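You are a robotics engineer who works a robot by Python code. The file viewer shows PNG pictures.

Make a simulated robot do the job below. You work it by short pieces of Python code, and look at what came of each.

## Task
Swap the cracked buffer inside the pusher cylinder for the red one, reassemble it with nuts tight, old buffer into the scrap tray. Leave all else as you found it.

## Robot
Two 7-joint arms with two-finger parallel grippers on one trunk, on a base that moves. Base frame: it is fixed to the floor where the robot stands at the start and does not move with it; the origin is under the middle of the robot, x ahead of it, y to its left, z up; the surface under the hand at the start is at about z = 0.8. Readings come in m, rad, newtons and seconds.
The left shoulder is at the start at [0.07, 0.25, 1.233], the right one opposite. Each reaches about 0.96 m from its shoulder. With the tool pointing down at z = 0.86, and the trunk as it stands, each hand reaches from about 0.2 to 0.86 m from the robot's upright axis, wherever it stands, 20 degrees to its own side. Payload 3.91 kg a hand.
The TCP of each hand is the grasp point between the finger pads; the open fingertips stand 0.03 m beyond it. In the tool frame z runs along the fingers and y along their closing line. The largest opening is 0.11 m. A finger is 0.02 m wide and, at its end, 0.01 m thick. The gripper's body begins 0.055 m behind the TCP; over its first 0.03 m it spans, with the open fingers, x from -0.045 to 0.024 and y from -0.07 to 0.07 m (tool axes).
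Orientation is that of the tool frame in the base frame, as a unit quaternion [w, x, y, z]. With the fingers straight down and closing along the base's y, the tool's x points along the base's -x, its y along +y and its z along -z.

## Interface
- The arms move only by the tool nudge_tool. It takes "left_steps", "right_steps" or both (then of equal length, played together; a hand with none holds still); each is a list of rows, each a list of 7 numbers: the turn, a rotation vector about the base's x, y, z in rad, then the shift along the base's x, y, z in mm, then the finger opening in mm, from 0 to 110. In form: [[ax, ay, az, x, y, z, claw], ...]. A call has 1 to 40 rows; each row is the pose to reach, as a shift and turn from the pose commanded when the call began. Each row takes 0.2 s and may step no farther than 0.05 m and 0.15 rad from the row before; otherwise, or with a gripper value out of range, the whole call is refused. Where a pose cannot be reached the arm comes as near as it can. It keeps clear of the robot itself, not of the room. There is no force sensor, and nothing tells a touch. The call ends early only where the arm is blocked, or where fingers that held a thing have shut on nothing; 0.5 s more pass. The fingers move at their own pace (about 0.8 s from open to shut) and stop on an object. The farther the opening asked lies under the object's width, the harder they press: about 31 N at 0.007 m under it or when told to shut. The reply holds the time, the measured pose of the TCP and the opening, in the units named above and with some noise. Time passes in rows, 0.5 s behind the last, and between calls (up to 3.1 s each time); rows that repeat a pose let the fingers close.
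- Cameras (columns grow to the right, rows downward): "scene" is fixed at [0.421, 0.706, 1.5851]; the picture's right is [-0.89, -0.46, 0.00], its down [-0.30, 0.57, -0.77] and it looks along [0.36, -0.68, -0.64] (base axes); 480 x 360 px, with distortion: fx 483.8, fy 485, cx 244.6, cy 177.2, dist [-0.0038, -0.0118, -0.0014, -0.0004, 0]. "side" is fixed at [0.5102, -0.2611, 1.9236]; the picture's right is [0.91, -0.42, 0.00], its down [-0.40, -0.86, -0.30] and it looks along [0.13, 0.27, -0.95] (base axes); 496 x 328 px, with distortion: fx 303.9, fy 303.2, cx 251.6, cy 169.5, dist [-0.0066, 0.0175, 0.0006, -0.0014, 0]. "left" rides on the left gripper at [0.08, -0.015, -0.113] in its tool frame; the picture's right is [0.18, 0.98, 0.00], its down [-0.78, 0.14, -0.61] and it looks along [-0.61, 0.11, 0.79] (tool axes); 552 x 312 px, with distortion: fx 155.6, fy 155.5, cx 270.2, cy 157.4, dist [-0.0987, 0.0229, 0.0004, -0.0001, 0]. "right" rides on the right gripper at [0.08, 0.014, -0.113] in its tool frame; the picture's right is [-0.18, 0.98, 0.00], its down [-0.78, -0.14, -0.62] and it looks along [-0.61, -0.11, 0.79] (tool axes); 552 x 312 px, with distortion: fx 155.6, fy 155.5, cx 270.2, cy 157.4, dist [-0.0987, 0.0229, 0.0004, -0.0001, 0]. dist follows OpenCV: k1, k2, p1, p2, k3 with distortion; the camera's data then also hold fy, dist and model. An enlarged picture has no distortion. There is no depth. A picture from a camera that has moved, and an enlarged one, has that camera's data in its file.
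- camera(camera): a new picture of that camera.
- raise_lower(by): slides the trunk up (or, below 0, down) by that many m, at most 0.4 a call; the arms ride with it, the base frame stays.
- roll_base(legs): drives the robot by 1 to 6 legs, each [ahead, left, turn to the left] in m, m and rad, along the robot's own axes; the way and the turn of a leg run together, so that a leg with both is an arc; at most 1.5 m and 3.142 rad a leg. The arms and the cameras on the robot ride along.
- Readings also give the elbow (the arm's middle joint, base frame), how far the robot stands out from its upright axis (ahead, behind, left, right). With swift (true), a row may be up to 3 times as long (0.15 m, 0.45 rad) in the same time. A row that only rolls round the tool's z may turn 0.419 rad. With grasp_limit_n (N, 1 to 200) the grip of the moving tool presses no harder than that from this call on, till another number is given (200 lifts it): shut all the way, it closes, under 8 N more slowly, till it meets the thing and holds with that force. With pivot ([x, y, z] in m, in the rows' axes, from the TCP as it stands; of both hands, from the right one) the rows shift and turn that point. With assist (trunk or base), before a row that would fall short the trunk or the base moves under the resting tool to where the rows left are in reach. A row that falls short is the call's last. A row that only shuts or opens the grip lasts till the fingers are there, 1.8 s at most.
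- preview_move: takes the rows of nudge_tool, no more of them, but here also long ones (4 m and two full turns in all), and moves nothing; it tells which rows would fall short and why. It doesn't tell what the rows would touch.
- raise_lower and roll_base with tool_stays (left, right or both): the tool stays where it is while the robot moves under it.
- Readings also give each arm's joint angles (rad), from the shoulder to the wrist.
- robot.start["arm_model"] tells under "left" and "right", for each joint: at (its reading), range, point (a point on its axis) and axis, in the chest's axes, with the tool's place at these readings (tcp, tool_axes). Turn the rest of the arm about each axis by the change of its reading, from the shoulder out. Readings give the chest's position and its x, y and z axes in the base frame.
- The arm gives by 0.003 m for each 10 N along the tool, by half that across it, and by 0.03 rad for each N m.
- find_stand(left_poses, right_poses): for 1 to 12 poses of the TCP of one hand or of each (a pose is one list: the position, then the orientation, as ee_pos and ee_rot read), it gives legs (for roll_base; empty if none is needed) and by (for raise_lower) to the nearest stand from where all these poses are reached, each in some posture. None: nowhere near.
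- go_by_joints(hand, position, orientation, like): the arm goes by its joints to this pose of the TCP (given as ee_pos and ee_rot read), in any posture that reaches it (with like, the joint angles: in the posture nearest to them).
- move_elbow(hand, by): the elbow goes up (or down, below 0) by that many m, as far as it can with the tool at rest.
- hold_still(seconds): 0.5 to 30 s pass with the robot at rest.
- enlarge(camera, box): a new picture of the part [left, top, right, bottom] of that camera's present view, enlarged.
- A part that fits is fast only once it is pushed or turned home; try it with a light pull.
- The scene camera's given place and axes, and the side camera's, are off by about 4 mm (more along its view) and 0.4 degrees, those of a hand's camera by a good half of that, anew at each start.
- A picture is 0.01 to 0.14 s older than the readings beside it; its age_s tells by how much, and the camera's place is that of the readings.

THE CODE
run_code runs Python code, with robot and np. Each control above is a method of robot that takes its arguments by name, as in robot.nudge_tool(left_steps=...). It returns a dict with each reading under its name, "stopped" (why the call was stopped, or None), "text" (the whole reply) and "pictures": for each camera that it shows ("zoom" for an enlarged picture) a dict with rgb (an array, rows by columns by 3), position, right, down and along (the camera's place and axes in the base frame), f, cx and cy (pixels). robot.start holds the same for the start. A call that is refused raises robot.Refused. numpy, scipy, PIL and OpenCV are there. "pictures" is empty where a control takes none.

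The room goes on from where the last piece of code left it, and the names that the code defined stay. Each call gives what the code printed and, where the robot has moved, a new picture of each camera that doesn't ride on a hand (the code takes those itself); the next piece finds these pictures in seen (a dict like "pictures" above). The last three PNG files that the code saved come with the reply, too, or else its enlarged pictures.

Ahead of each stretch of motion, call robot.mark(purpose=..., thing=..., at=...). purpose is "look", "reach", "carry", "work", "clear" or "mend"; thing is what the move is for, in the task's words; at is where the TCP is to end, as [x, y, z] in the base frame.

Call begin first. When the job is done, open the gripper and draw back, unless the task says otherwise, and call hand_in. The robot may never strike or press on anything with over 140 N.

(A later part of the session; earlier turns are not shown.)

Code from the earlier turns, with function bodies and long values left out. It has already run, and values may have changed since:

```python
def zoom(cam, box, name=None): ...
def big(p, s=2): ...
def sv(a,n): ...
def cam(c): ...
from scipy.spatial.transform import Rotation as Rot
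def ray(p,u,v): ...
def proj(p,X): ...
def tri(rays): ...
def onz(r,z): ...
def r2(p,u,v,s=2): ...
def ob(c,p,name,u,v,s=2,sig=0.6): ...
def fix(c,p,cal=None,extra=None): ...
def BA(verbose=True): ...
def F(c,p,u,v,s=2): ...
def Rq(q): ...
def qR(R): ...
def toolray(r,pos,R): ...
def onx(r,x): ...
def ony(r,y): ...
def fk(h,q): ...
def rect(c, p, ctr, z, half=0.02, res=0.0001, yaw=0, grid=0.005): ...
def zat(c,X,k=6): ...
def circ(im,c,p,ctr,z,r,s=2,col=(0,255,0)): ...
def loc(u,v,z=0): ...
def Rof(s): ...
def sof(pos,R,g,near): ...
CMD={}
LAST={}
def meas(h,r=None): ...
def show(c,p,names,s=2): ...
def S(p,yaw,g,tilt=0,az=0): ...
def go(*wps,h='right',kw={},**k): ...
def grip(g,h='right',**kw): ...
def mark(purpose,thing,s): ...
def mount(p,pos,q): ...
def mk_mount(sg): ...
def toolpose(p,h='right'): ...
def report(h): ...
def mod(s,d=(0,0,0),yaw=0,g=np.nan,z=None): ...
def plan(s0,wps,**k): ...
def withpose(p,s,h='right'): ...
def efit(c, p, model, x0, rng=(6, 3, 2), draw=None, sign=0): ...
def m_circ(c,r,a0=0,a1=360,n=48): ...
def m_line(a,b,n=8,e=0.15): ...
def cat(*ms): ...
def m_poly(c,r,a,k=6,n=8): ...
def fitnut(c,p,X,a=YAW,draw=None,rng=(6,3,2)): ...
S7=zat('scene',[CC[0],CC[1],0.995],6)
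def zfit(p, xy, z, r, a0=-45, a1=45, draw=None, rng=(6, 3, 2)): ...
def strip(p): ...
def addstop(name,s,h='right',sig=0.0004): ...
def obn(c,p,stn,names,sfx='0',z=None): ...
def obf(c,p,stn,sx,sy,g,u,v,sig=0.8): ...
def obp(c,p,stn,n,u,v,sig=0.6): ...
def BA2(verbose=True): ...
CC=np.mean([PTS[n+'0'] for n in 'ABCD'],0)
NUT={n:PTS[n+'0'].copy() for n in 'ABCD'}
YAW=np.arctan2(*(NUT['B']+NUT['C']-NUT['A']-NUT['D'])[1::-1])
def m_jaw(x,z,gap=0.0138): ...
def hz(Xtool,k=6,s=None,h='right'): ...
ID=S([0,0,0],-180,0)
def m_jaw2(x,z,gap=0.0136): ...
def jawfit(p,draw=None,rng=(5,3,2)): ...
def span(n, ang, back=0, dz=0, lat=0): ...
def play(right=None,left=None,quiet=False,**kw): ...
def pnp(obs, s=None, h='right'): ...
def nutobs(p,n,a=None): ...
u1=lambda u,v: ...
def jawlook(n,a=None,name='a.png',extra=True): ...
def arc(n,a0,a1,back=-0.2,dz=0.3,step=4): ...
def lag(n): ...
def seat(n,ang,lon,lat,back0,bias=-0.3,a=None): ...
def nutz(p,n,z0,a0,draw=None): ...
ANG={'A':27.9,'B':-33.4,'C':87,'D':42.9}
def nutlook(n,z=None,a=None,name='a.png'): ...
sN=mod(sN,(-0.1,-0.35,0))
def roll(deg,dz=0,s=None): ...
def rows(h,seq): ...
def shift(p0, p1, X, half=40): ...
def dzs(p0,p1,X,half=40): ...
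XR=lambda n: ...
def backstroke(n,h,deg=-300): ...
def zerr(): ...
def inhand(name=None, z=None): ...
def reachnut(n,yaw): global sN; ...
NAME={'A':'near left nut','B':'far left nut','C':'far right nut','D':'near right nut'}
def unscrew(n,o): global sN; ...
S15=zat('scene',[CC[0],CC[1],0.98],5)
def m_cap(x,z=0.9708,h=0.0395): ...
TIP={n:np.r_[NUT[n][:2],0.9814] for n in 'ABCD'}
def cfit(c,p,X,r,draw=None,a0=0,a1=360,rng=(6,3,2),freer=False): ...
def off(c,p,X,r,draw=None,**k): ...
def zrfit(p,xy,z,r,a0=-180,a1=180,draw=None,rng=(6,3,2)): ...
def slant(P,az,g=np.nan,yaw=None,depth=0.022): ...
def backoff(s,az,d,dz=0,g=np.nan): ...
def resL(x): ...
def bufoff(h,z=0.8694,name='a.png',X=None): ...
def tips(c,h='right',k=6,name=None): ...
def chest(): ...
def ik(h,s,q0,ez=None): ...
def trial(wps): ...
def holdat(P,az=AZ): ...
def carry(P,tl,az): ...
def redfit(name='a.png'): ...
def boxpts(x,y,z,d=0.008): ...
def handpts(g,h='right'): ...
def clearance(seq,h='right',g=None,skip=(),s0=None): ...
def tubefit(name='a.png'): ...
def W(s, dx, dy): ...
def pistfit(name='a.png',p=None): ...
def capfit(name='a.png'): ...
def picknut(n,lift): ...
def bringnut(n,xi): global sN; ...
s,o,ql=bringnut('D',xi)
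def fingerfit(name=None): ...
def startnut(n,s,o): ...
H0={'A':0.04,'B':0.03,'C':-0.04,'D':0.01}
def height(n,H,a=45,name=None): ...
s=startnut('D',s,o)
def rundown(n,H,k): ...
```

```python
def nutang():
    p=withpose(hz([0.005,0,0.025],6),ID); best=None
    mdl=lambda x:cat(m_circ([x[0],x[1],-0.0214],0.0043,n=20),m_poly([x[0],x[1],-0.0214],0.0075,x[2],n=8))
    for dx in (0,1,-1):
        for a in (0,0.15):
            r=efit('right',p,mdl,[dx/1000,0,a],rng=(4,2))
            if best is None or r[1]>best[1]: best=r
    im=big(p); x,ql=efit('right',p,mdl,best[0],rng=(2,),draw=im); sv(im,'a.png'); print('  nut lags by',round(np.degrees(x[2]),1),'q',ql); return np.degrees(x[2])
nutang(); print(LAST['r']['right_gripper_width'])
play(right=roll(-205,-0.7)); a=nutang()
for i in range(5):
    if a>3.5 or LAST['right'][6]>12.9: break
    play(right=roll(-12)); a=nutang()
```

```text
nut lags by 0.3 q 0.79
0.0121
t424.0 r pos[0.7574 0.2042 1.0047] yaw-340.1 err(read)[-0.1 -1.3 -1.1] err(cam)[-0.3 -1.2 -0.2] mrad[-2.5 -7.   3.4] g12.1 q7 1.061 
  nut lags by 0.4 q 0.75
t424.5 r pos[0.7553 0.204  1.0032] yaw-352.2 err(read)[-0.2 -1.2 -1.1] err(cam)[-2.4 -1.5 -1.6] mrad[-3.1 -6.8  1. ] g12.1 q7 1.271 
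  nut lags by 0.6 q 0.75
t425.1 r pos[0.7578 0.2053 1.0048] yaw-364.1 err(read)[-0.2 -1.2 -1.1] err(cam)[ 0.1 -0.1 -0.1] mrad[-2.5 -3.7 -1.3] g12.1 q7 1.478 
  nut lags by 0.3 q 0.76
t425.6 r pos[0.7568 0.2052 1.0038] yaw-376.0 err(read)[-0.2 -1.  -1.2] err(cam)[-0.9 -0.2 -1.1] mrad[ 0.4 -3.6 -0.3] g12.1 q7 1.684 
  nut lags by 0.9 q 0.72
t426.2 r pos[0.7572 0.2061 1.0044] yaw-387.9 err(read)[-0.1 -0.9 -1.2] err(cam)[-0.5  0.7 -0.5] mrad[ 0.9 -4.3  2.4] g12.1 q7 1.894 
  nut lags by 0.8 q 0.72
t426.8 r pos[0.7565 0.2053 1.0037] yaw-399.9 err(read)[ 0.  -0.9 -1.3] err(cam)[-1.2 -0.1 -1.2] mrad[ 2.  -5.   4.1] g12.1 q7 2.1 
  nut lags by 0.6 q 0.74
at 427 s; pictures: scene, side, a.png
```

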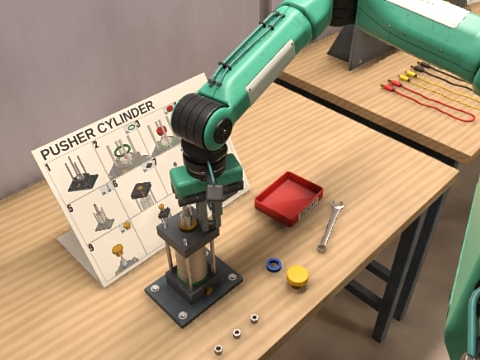

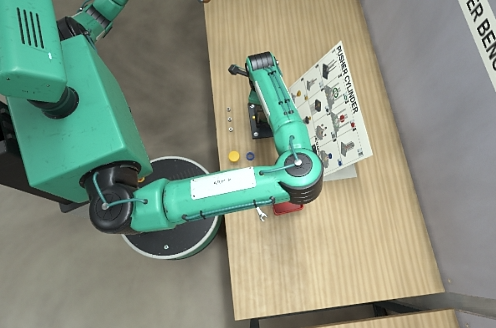

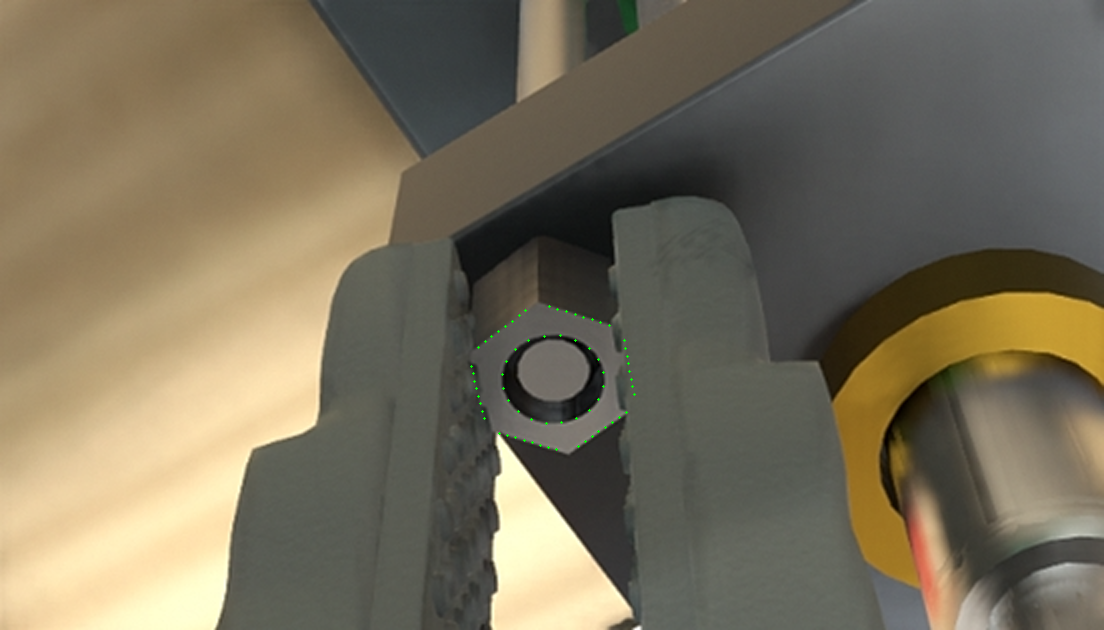

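```python
height('D',0,a=20)
for i in range(4):
    play(right=roll(-12)); a=nutang()
    if a>3.5 or LAST['right'][6]>12.9: break
height('D',0,a=np.degrees(CMD['right'][3])+a+420,name='b.png')
```

```text
height -0.16 ang 19.3 side 0.11 q 0.58 expected 0
t427.4 r pos[0.7574 0.2049 1.0026] yaw-412.1 err(read)[ 0.  -0.8 -1.3] err(cam)[-0.3 -0.6 -2.3] mrad[-1.1 -5.6  2.6] g12.1 q7 2.311 
  nut lags by -0.2 q 0.74
t428.3 r pos[0.7572 0.2054 1.0039] yaw-423.9 err(read)[ 0.1 -0.8 -1.3] err(cam)[-0.5 -0.  -1. ] mrad[ 1.4 -3.   3.1] g12.1 q7 2.515 
  nut lags by 0.2 q 0.72
t428.8 r pos[0.7572 0.2056 1.0039] yaw-435.7 err(read)[ 0.3 -0.8 -1.4] err(cam)[-0.5  0.2 -1. ] mrad[ 5.7 -1.6  4.4] g12.1 q7 2.716 
  nut lags by -0.0 q 0.72
t429.4 r pos[0.7577 0.2065 1.0037] yaw-447.8 err(read)[ 0.3 -0.8 -1.4] err(cam)[-0.   1.1 -1.2] mrad[ 3.5 -1.5  1.7] g12.1 q7 2.932 
  nut lags by -0.2 q 0.62
  height -0.23 ang -26.9 side 0.08 q 0.4 expected 0
at 429 s; pictures: scene, side, a.png, b.png
```

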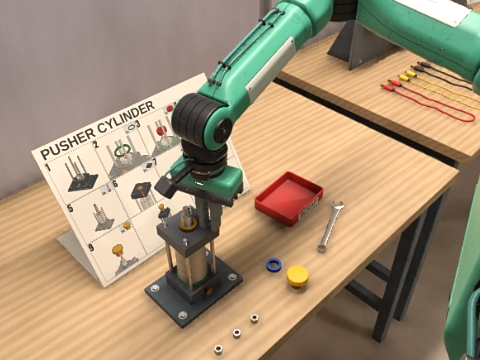

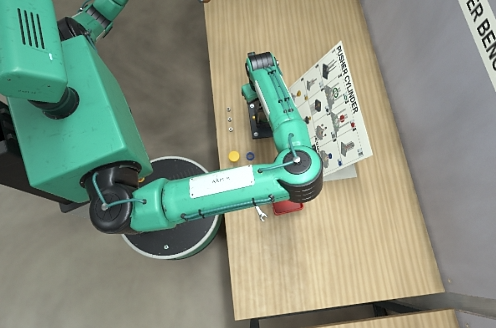

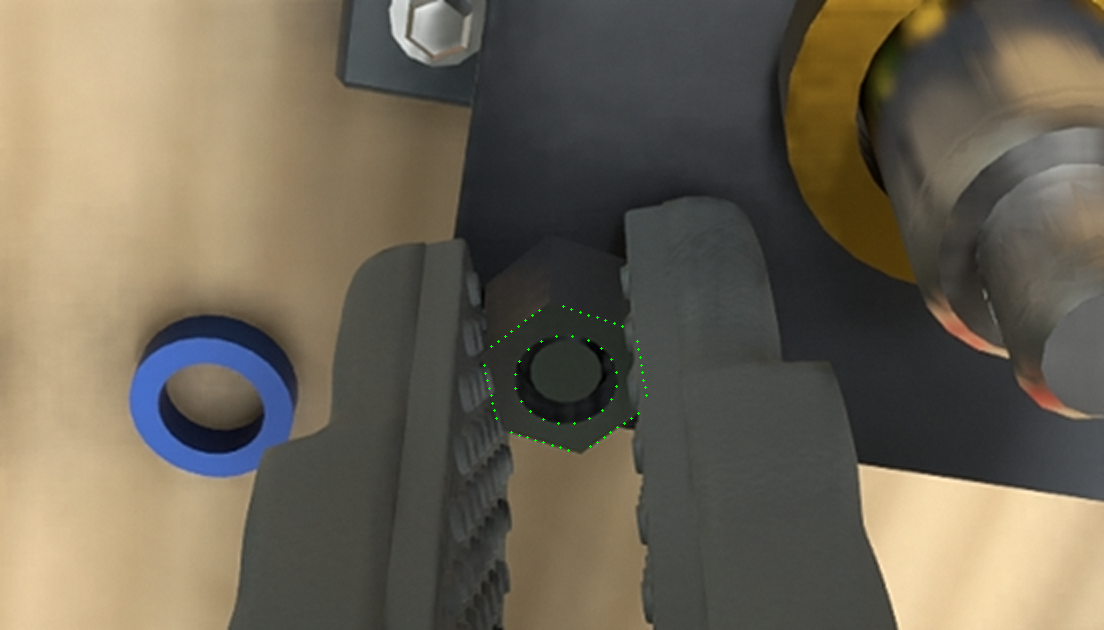

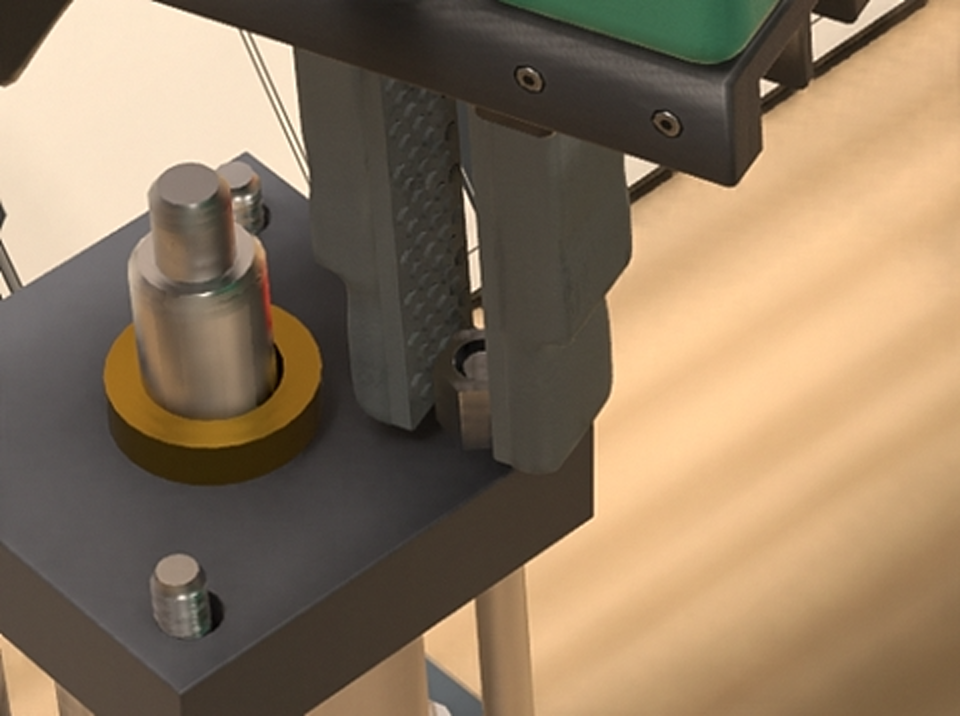

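```python
def capfit6(name='b.png',p=None):
    ps=zat('scene',[CC[0],CC[1],0.975],5) if p is None else p; im=big(ps)
    def mdl(x):
        h=0.0398; c=lambda u,v,z: np.array([u*h,v*h,z])
        P,T=cat(m_poly([0,0,0],h*2**.5,np.pi/4,k=4,n=30),m_circ([0,0,0.0082],0.016,n=40),m_line(c(-1,1,-.0212),c(1,1,-.0212),20),m_line(c(-1,1,-.0212),c(-1,-1,-.0212),20),*[m_line(c(u,v,0),c(u,v,-.0212),8) for u,v in((1,1),(-1,1),(-1,-1))])
        R=Rot.from_rotvec([0,0,YAW])*Rot.from_rotvec(x[3:]); return R.apply(P)+np.r_[CC[:2],0.9708]+x[:3],R.apply(T)
    dd=fix('scene',ps)['position']-np.r_[CC[:2],0.97]; dd/=np.linalg.norm(dd); e1=np.cross(dd,[0,0,1]); e1/=np.linalg.norm(e1)
    m5=lambda x: mdl(np.r_[e1*x[0]+np.array([0,0,x[1]]),x[2:]])
    x,ql=efit('scene',ps,m5,np.zeros(5),rng=(7,4,2),draw=im); print('cap: side %.2f up %.2f mm; tilt about u %.2f v %.2f, turn %.2f deg'%(x[0]*1000,x[1]*1000,*np.degrees(x[2:])),ql)
    if name: sv(im,name)
    return x
capfit6(None,S15); capfit6(None,S7); capfit6('a.png')
mark('mend','near right nut: ease it back so the cap lies level',CMD['right'])
play(right=roll(100,0.3))
capfit6('b.png'); height('D',0.1,a=np.degrees(CMD['right'][3])+420)
```

```text
cap: side 0.11 up 0.14 mm; tilt about u 0.12 v -0.13, turn -0.01 deg 0.68
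cap: side 0.04 up 0.02 mm; tilt about u 0.07 v -0.06, turn 0.25 deg 0.54
cap: side -0.43 up 1.16 mm; tilt about u 1.79 v -1.58, turn 0.78 deg 0.75
t430.9 r pos[0.7556 0.206  1.004 ] yaw-347.8 err(read)[-0.3 -1.3 -1.4] err(cam)[-2.1  0.5 -1.2] mrad[ 3.1 -4.7 -0.2] g12.1 q7 1.199 
cap: side 0.41 up 0.17 mm; tilt about u 0.35 v -0.27, turn 0.42 deg 0.76
  height 0.97 ang 62.8 side -0.7 q 0.21 expected 0.1
at 431 s; pictures: scene, side, a.png, b.png
```

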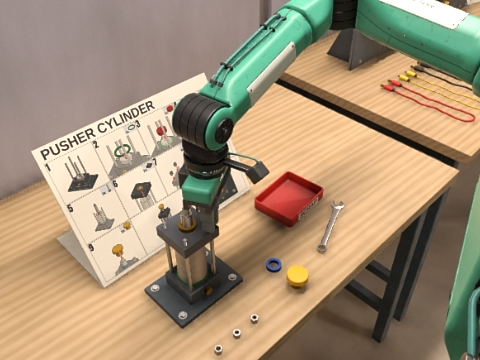

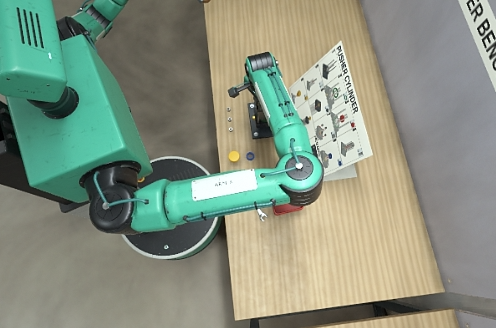

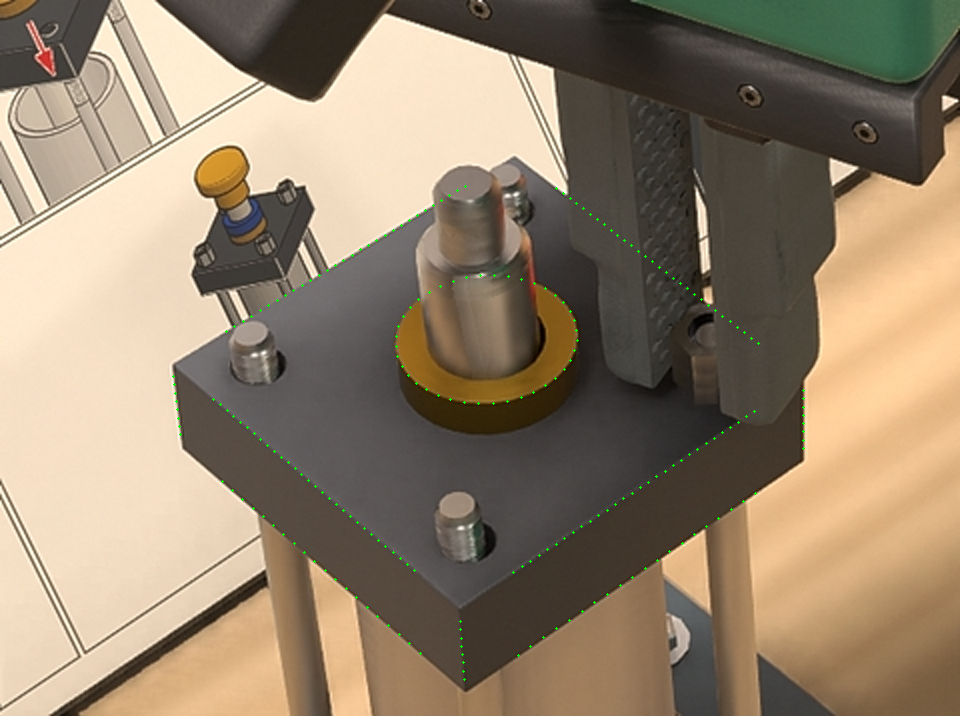

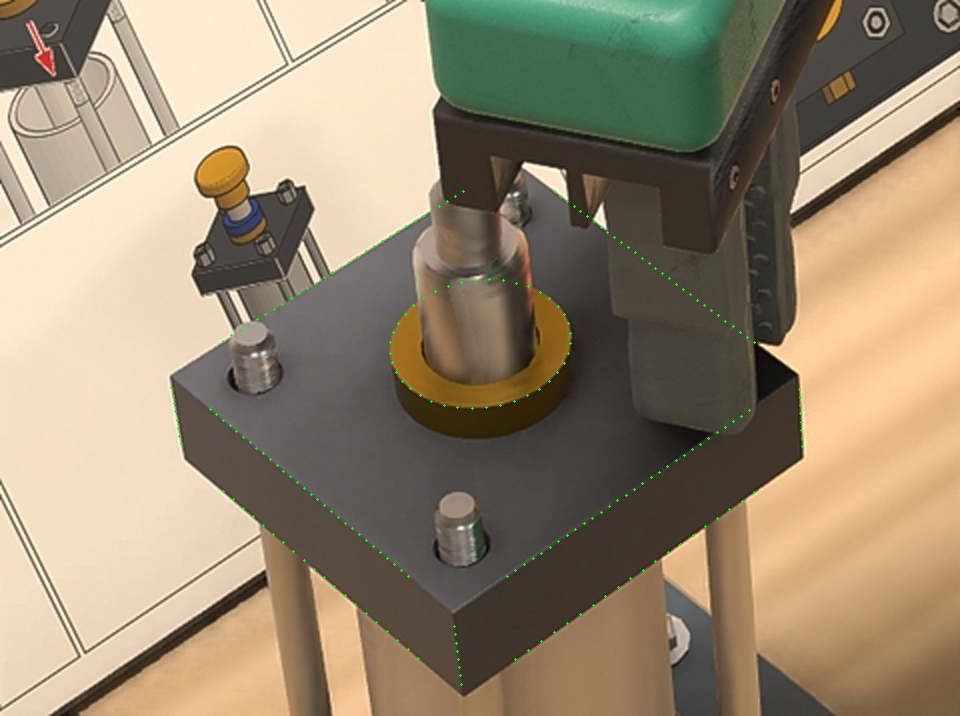

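```python
LEFT={'D':30}
mark('clear',NAME['D'],mod(CMD['right'],(0,0,40)))
grip(19.5); ANG['D']=12
xi=picknut('B',1.065)
height('D',0.1,a=12)
s,o,ql=bringnut('B',xi)
assert ql>0.5 and np.linalg.norm(o)<2.2
s=startnut('B',s,o)
z=height('B',3.9,name='b.png')
```

```text
t431.5 r pos[0.7576 0.2062 1.0045] yaw-347.8 err(read)[-1.3  0.1 -0.1] err(cam)[-0.1  0.8 -0.7] mrad[2.7 1.1 4.2] g19.2 q7 1.19 
{'rodD': (6, 'fingers'), 'tube': (27, 'fingers'), 'piston': (20, 'fingers'), 'cap0': (6, 'fingers'), 'cap1': (6, 'fingers'), 'cap2': (23, 'fingers'), 'cap3': (6, 'fingers'), 'cap4': (17, 'fingers'), 'cap6': (28, 'fingers')}
t438.9 r pos[0.6658 0.2842 0.8507] yaw-137.9 err(read)[-1.3  0.8 -0.6] err(cam)[-0.4  1.2 -1. ] mrad[-2.8 -3.3  4.3] g25.6 q7 -2.187 
nut on bench [-0.53 -1.7 ] -0.3 0.83
t439.9 r pos[0.6665 0.2809 0.8325] yaw-138.0 err(read)[-1.1 -0.4 -1.4] err(cam)[ 0.6 -1.1 -1.2] mrad[-4.1 -5.3  4.2] g25.6 q7 -2.19 
nut in hand [0.89 0.53] 0.99
t440.5 r pos[0.6658 0.283  0.8334] yaw-137.7 err(read)[-1.6  0.7 -0.6] err(cam)[-0.1  1.  -0.3] mrad[ 0.3 -3.4  1.2] g12.4 q7 -2.194 
nut in hand [0.64 0.07] 0.76
  height 0.06 ang 11.7 side 0.01 q 1.0 expected 0.1
t444.4 r pos[0.8308 0.2423 1.0358] yaw-135.1 err(read)[ 0.2  0.2 -1. ] err(cam)[0.4 0.3 0. ] mrad[-2.6  3.2  1.1] g12.4 q7 -2.686 
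nut in hand [0.63 0.06] 0.74
tip [-0.65 -0.33] 0.71
t446.0 r pos[0.8289 0.2425 1.0109] yaw-135.2 err(read)[-0.4  0.2 -3. ] err(cam)[-1.1  0.5 -0.9] mrad[-4.1  2.6  2.3] g12.4 q7 -2.683 
nut in hand [0.64 0.05] 0.8
t449.6 r pos[0.8318 0.241  1.0076] yaw-434.8 err(read)[ 0.3 -1.   1.1] err(cam)[ 1.8 -0.9  0.6] mrad[ 2.7 -2.7 -1.6] g12.4 q7 2.539 
nut in hand [0.5  0.09] 0.74
  height 3.89 ang 46.2 side 0.04 q 0.52 expected 3.9
at 450 s; pictures: scene, side, a.png, b.png
```

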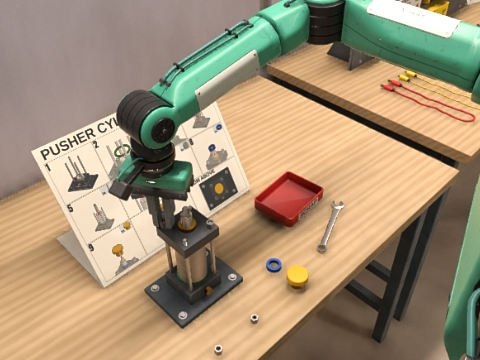

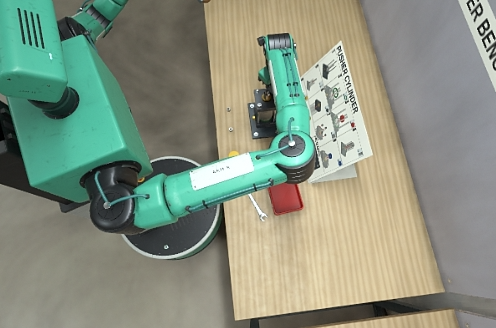

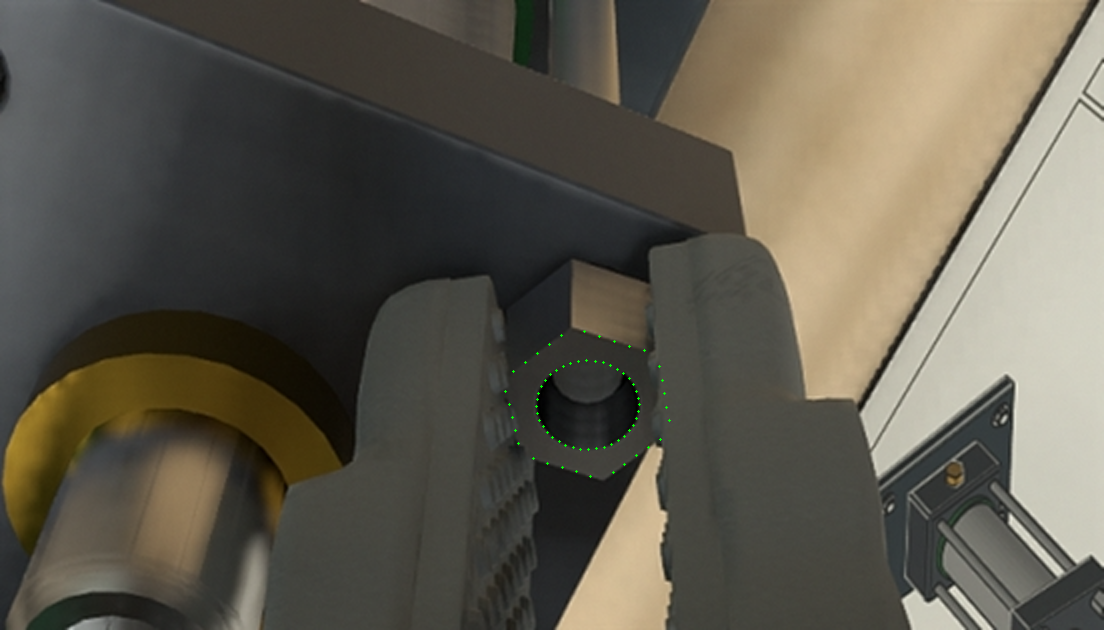

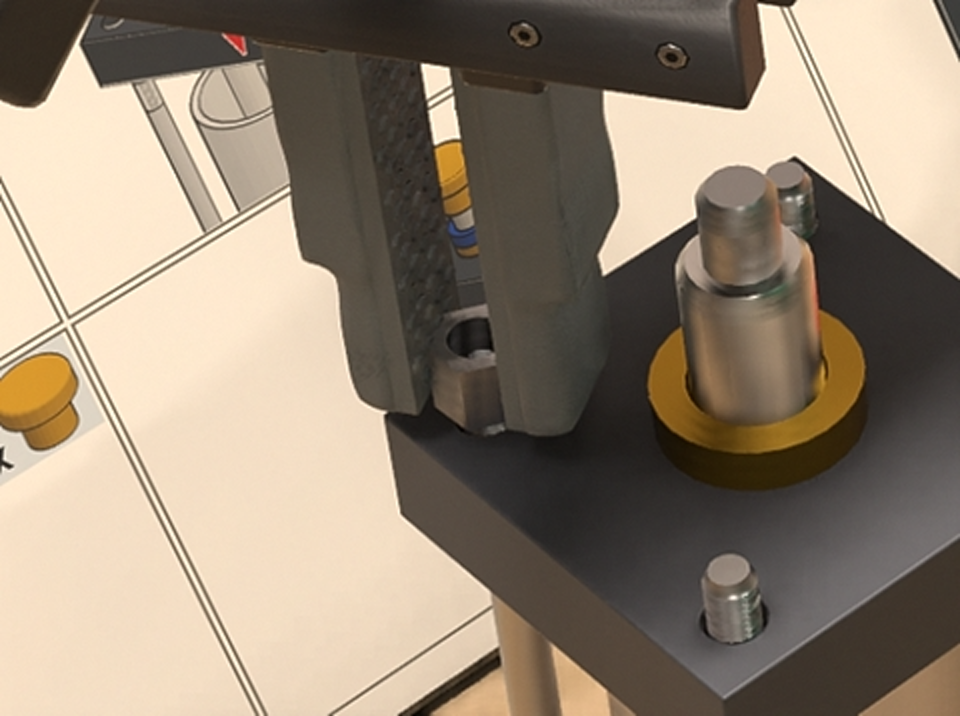

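```python
H=rundown('B',3.89,3)
assert abs(H-0.8)<0.12
play(right=roll(-213,-0.75)); a=nutang(); capfit6('b.png')
```

```text
height 3.93 ang 45.7 side 0.04 q 0.73 expected 3.89
  height 2.86 ang 45.5 side 0.4 q 0.4 expected 2.89
  height 1.8 ang 46.1 side 0.54 q 0.52 expected 1.85
  height 0.81 ang 45.8 side 0.08 q 0.77 expected 0.78
left to go 0.77 mm = 240 deg
t479.5 r pos[0.8315 0.242  1.0044] yaw-348.0 err(read)[-0.4 -0.3 -0.5] err(cam)[ 0.6 -0.5 -0.5] mrad[-0.8  2.4  1.6] g12.2 q7 1.028 
  nut lags by 0.4 q 0.71
cap: side 0.49 up 0.24 mm; tilt about u 0.05 v -0.03, turn 0.36 deg 0.78
at 479 s; pictures: scene, side, a.png, b.png
```

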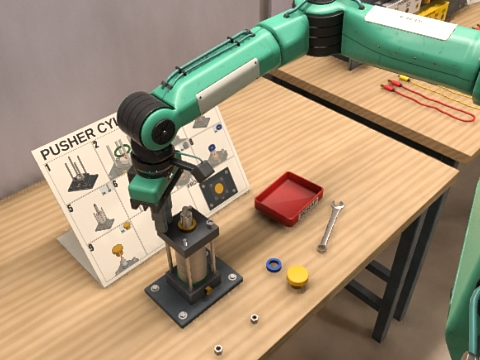

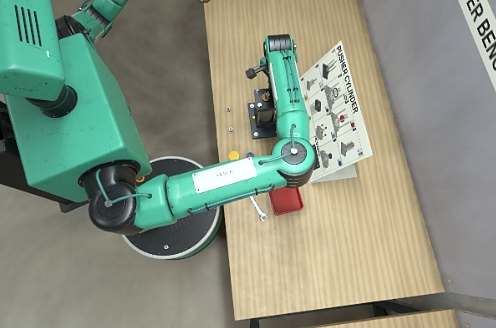

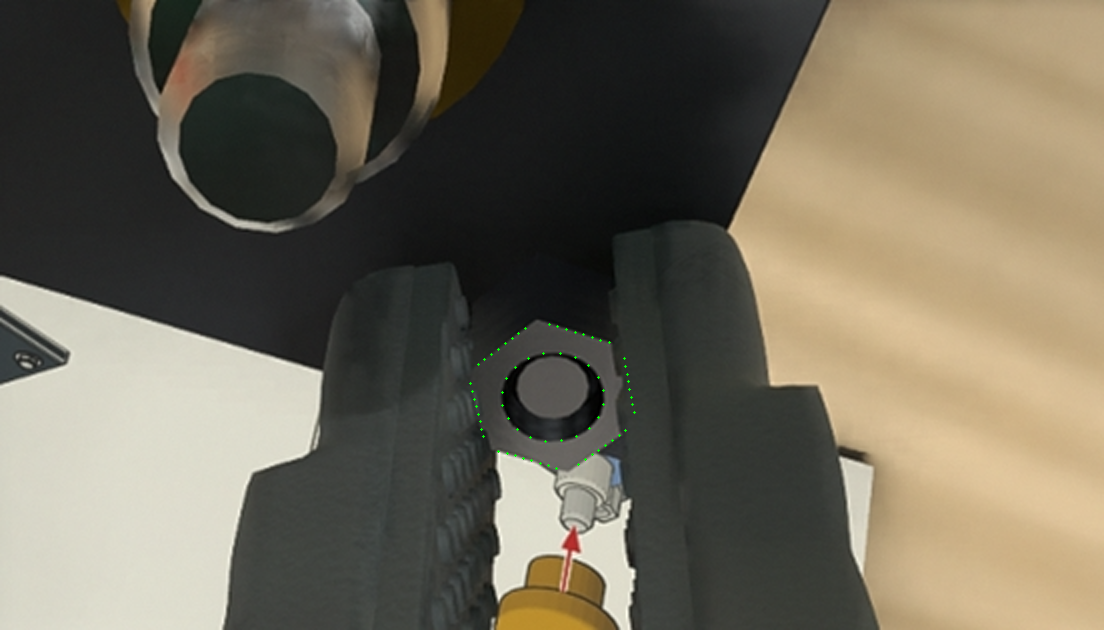

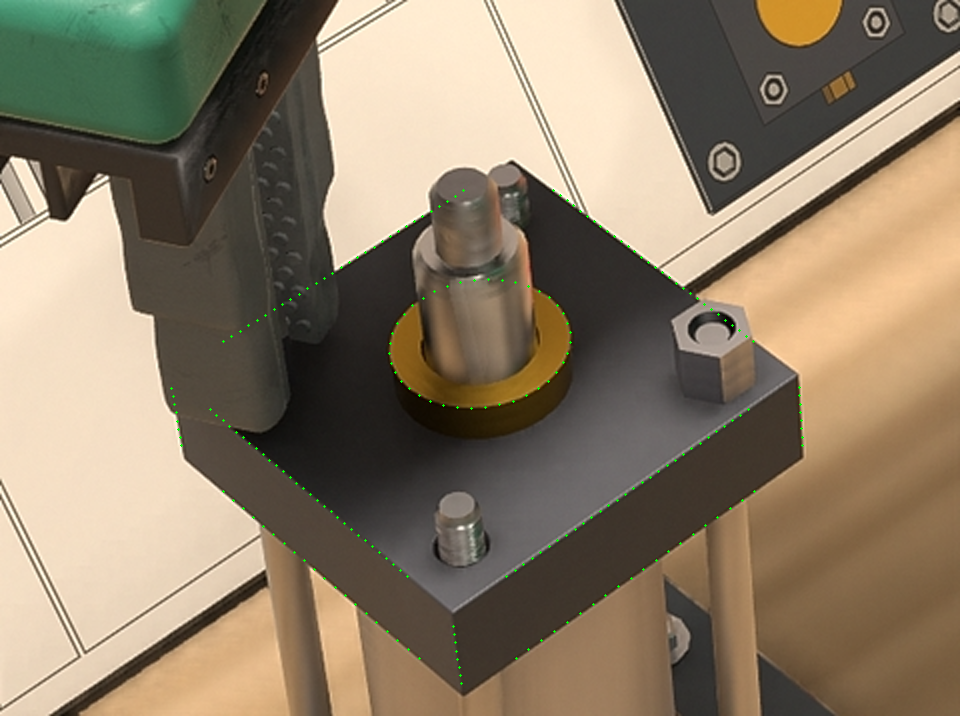

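```python
def fullnut(prev,n,lift):
    global s,o,ql,H
    mark('clear',NAME[prev],mod(CMD['right'],(0,0,40)))
    grip(19.5); ANG[prev]=12
    xi=picknut(n,lift)
    s,o,ql=bringnut(n,xi)
    assert ql>0.5 and np.linalg.norm(o)<2.2
    s=startnut(n,s,o)
    z=height(n,3.9,name='b.png')
    if z[3]>0.5: assert abs(z[0]-3.9)<0.3
    H=rundown(n,3.9,3)
    assert abs(H-H0[n]-0.78)<0.13
    play(right=roll(-213,-0.75)); nutang(); capfit6('b.png')
fullnut('B','C',1.08)
```

```text
t480.1 r pos[0.8321 0.2415 1.0043] yaw-347.8 err(read)[ 0.3 -0.4  0.3] err(cam)[ 1.2 -1.  -0.5] mrad[ 3.5 -2.6  0.6] g19.2 q7 1.025 
{'rodA': (28, 'camera'), 'rodB': (6, 'fingers'), 'tube': (27, 'fingers'), 'piston': (12, 'fingers'), 'cap2': (17, 'camera'), 'cap4': (16, 'fingers'), 'cap5': (6, 'fingers'), 'cap6': (23, 'fingers'), 'cap7': (6, 'fingers'), 'cap8': (6, 'fingers')}
t487.6 r pos[0.6518 0.2412 0.852 ] yaw-137.9 err(read)[-0.5  0.2 -0.7] err(cam)[-0.1  1.1  0.2] mrad[-1.6 -1.5  2.9] g22.2 q7 -2.18 
nut on bench [-0.27 -1.11] -0.4 1.0
t488.8 r pos[0.6528 0.2395 0.8336] yaw-137.8 err(read)[ 0.6  0.  -0.4] err(cam)[ 1.  -0.  -0.2] mrad[-0.7 -1.2  1.9] g22.2 q7 -2.187 
nut in hand [-0.35  0.65] 0.94
t489.5 r pos[0.6525 0.2388 0.8332] yaw-137.8 err(read)[ 1.5 -1.9 -1.2] err(cam)[ 0.7 -0.7 -0.5] mrad[-0.5 -2.3  3.1] g12.1 q7 -2.189 
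nut in hand [-0.37  0.08] 0.87
t493.4 r pos[0.8138 0.1875 1.0363] yaw-135.1 err(read)[-0.4 -0.1 -0.4] err(cam)[ 0.8 -0.2  0.5] mrad[-1.2 -3.  -1.4] g12.1 q7 -2.674 
nut in hand [-0.34  0.1 ] 0.87
tip [-0.32 -0.2 ] 0.67
t494.8 r pos[0.8149 0.1889 1.0103] yaw-135.1 err(read)[ 1.  -0.1 -0.6] err(cam)[ 2.   1.3 -1.5] mrad[-1.9 -3.8 -1.5] g12.1 q7 -2.674 
nut in hand [-0.37  0.08] 0.83
t498.4 r pos[0.8127 0.1874 1.0076] yaw-435.2 err(read)[ 0.4 -0.7  0.8] err(cam)[-0.1 -0.2  0.6] mrad[-2.7 -2.   5.2] g12.1 q7 2.559 
nut in hand [-0.35  0.1 ] 0.83
  height 4.1 ang 47.6 side -0.37 q 0.42 expected 3.9
  height 3.99 ang 45.1 side 0.18 q 0.75 expected 3.9
  height 2.95 ang 43.5 side 0.4 q 0.56 expected 2.95
  height 1.89 ang 44.0 side 0.23 q 0.54 expected 1.91
  height 0.84 ang 46.1 side 0.23 q 0.65 expected 0.86
left to go 0.9 mm = 276 deg
t529.3 r pos[0.8126 0.1868 1.004 ] yaw-347.9 err(read)[-0.8 -0.1 -1.6] err(cam)[-0.2 -0.7 -0.9] mrad[ 1.6 -1.8  1. ] g12.1 q7 1.04 
  nut lags by 0.3 q 0.63
cap: side 0.46 up 0.30 mm; tilt about u 0.25 v -0.07, turn 0.39 deg 0.83
at 529 s; pictures: scene, side, a.png, b.png
```

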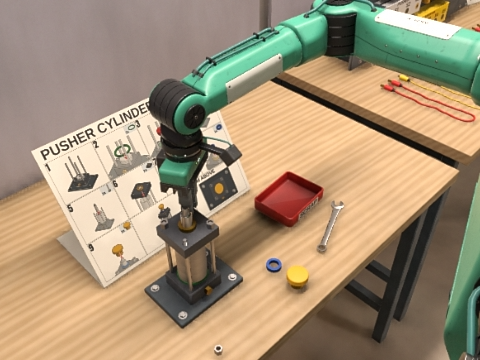

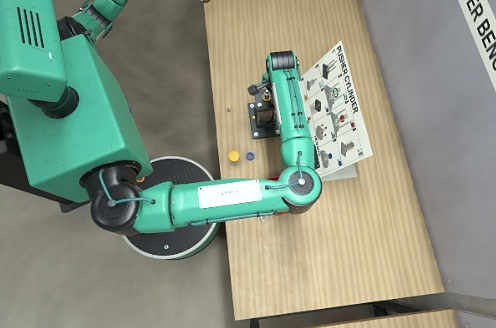

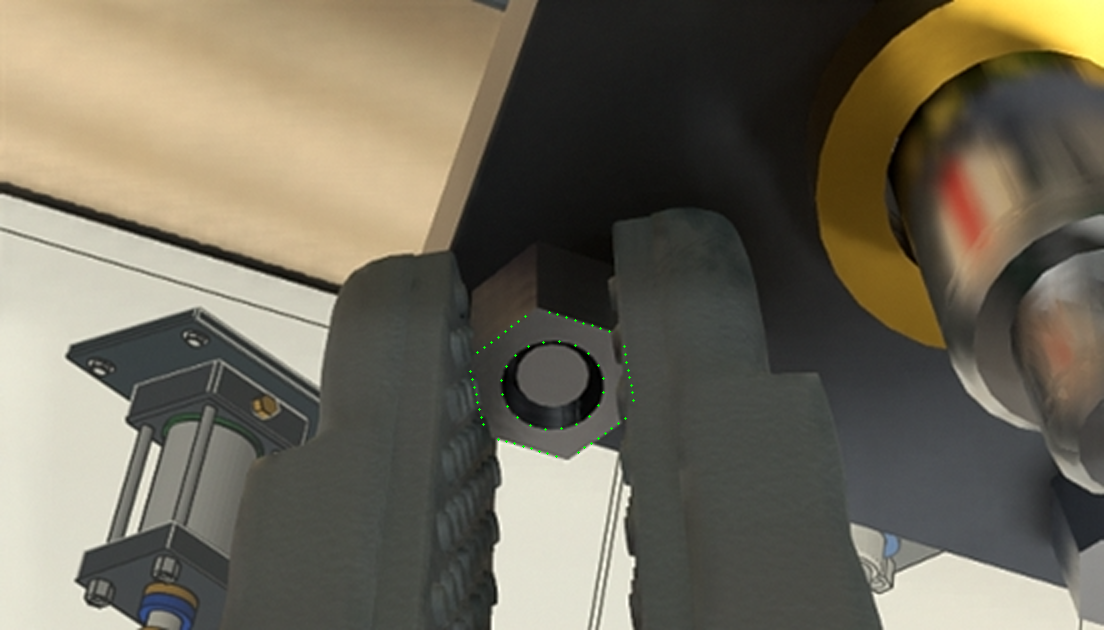

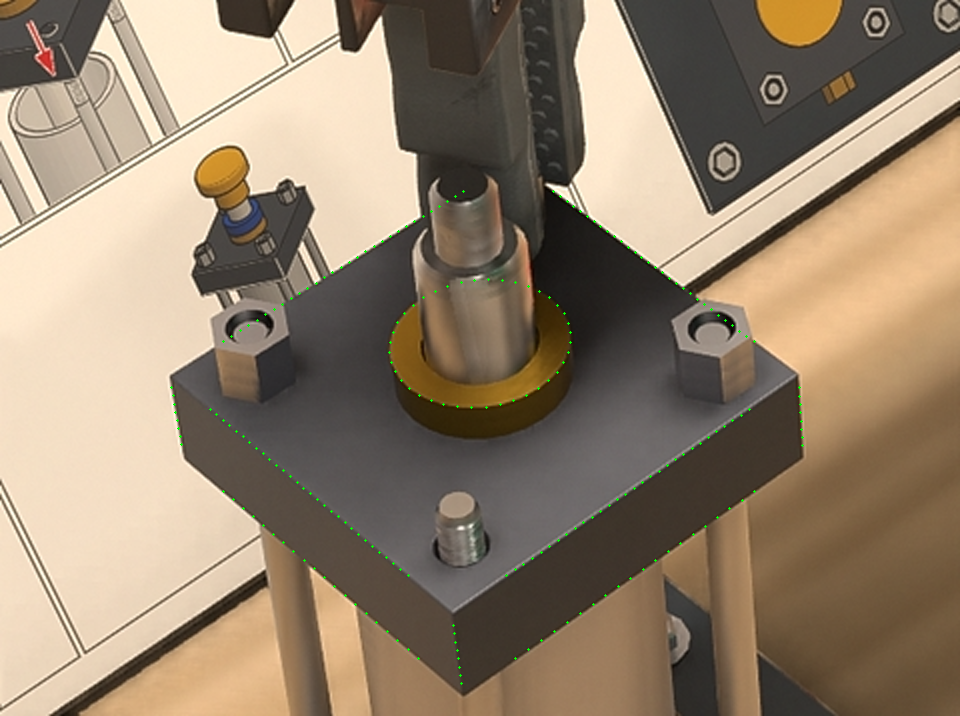

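```python
H0['A']=-0.05
fullnut('C','A',1.08)
H0['A']=0.04
```

```text
t529.8 r pos[0.8133 0.1876 1.0053] yaw-347.9 err(read)[-2.1 -0.4 -1.4] err(cam)[0.5 0.2 0.4] mrad[ 2.1 -5.1  2.6] g19.0 q7 1.04 
{'rodC': (6, 'fingers'), 'tube': (27, 'fingers'), 'piston': (4, 'fingers'), 'cap0': (29, 'fingers'), 'cap1': (30, 'fingers'), 'cap3': (6, 'fingers'), 'cap4': (8, 'fingers'), 'cap6': (6, 'fingers'), 'cap7': (6, 'fingers'), 'cap8': (23, 'fingers')}
t537.5 r pos[0.6796 0.3269 0.8502] yaw-137.9 err(read)[-1.9 -1.2 -1. ] err(cam)[-0.6  0.6 -1.5] mrad[ 2.2 -0.8 -0.3] g22.4 q7 -2.243 
nut on bench [0.19 0.18] -0.2 1.0
t538.6 r pos[0.6804 0.3268 0.833 ] yaw-138.0 err(read)[-1.7 -0.7 -0.3] err(cam)[ 0.   0.4 -0.8] mrad[ 1.3  0.2 -0.2] g22.4 q7 -2.251 
nut in hand [-0.63 -0.14] 0.97
t539.2 r pos[0.6805 0.3271 0.8331] yaw-138.0 err(read)[-1.6 -0.4 -0.3] err(cam)[ 0.1  0.7 -0.6] mrad[ 1.3 -0.8  0.8] g12.1 q7 -2.253 
nut in hand [-0.74  0.04] 0.81
t542.3 r pos[0.7765 0.2618 1.0325] yaw-134.9 err(read)[-0.1  0.  -2.8] err(cam)[ 0.3  0.7 -3.3] mrad[1.6 3.6 3.9] g12.1 q7 -2.538 
nut in hand [-0.74  0.04] 0.83
tip [-0.54  0.3 ] 0.4
Traceback (most recent call last):
  File "code100", line 3, in <module>
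    fullnut('C','A',1.08)
    ~~~~~~~^^^^^^^^^^^^^^
  File "code99", line 8, in fullnut
    assert ql>0.5 and np.linalg.norm(o)<2.2
           ^^^^^^^^^^^^^^^^^^^^^^^^^^^^^^^^
AssertionError
at 542 s; pictures: scene, side, a.png
```

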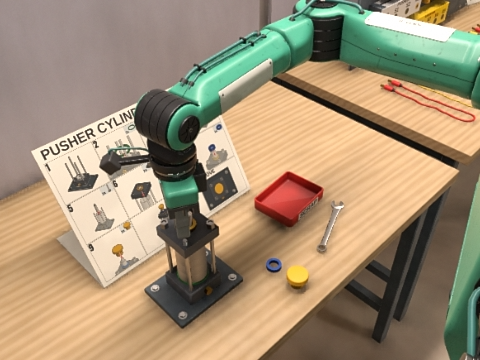

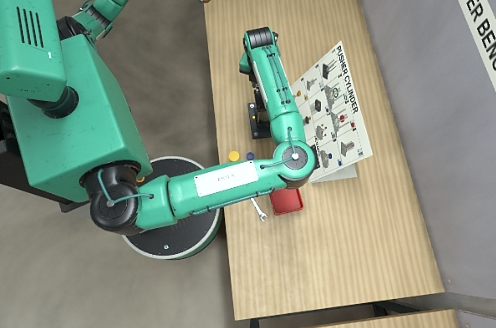

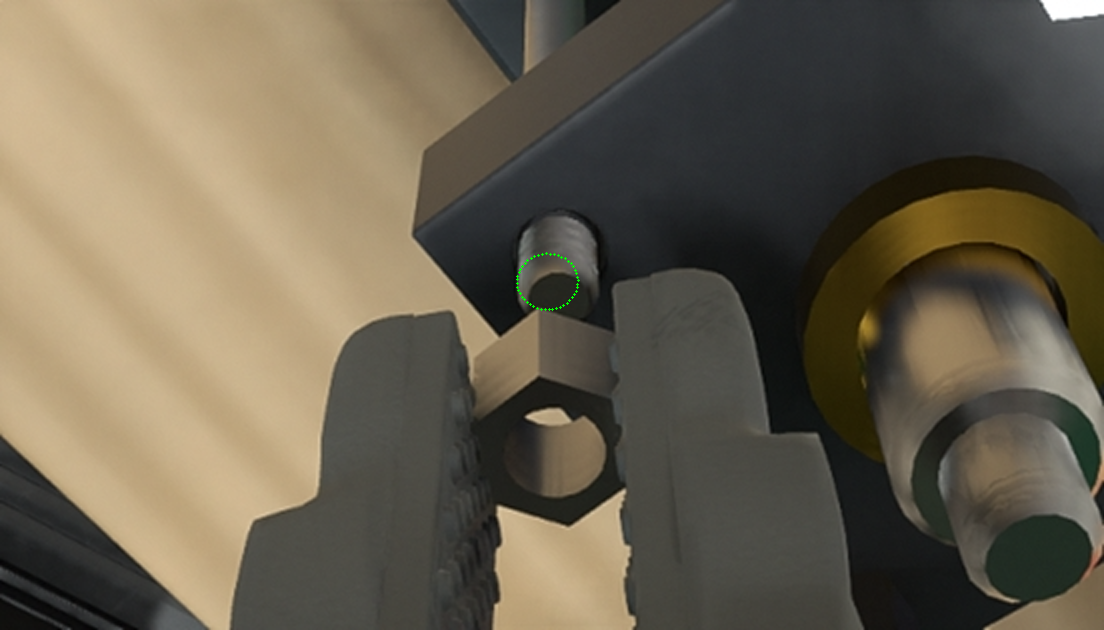

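```python
p=hz([0.005,0,0.04],6); im=big(p); X=onz(F('right',p,559,300),0.9814)
x,ql=efit('right',p,lambda x:m_circ([x[0],x[1],0.9814],0.003,-50,140),X[:2],rng=(2,2),draw=im); o=(x-TIP['A'][:2])*1000; print(o,ql); sv(im,'a.png')
xf,ql=fingerfit('b.png')
```

```text
[-1.5715 -1.7046] 0.85
finger: x 0.22 z -3.34 w 10.28 0.37
at 542 s; pictures: a.png, b.png
```

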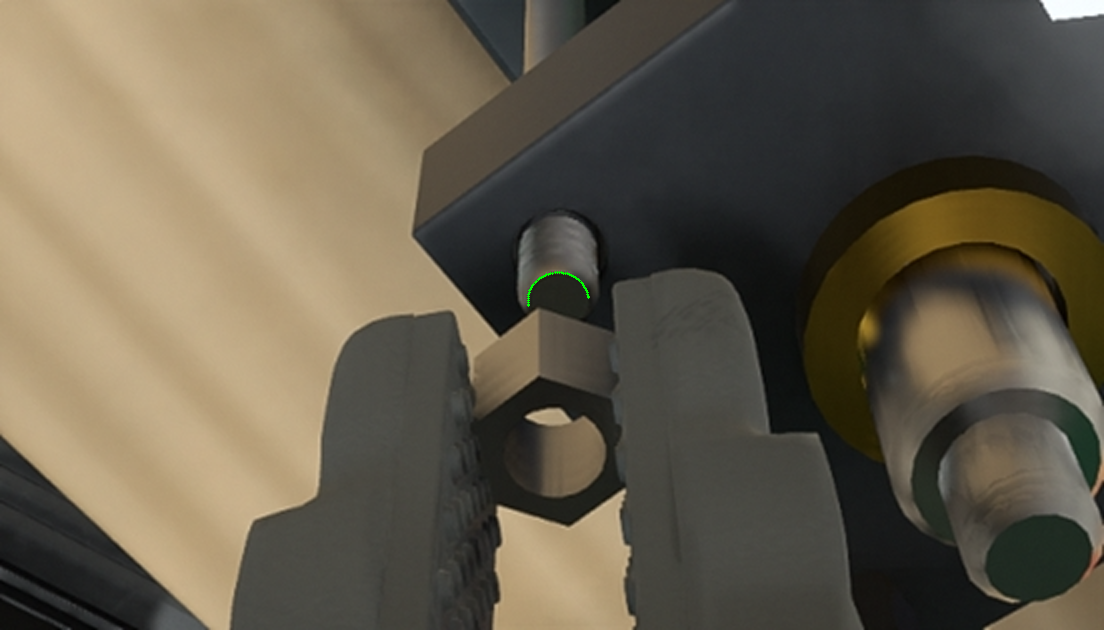

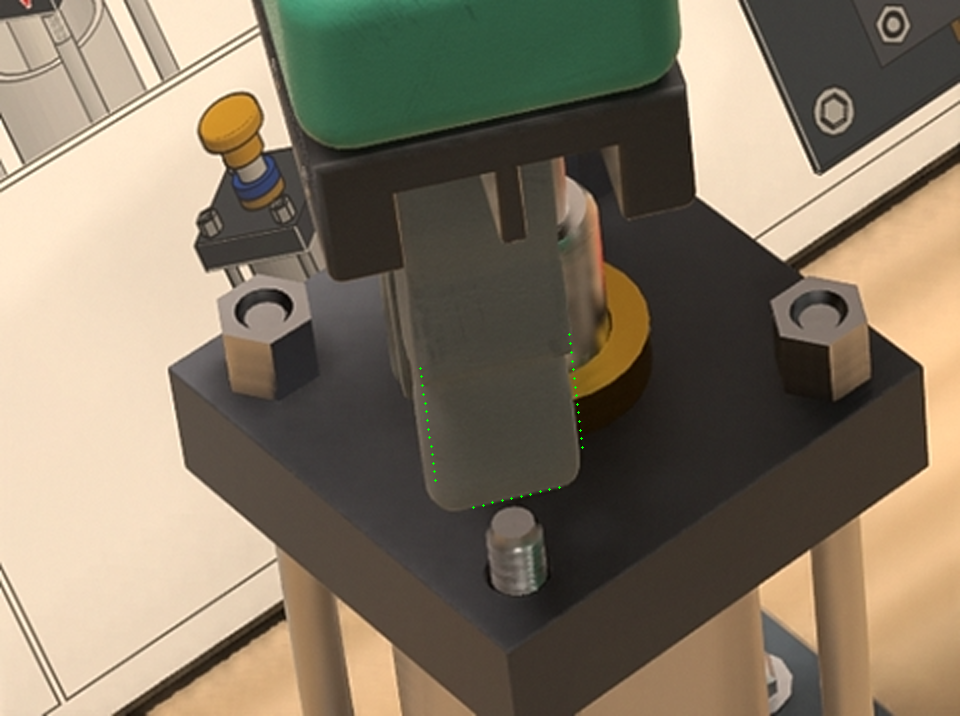

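```python
import inspect
mark('carry',NAME['A'],sN)
s=startnut('A',s,o*0.85)
z=height('A',3.9,name='b.png')
```

```text
t544.0 r pos[0.7771 0.2596 1.0105] yaw-134.9 err(read)[-0.8  0.5 -2.2] err(cam)[ 1.6 -0.6 -1.3] mrad[2.6 3.8 2.6] g12.1 q7 -2.538 
nut in hand [-0.74  0.04] 0.8
t547.7 r pos[0.7765 0.2599 1.0082] yaw-435.1 err(read)[-0.8 -0.5  1.2] err(cam)[ 1.  -0.3  1.2] mrad[-1.4 -1.   2.2] g12.1 q7 2.697 
nut in hand [-0.57  0.06] 0.69
  height 3.83 ang 46.2 side -0.0 q 0.52 expected 3.9
at 548 s; pictures: scene, side, a.png, b.png
```

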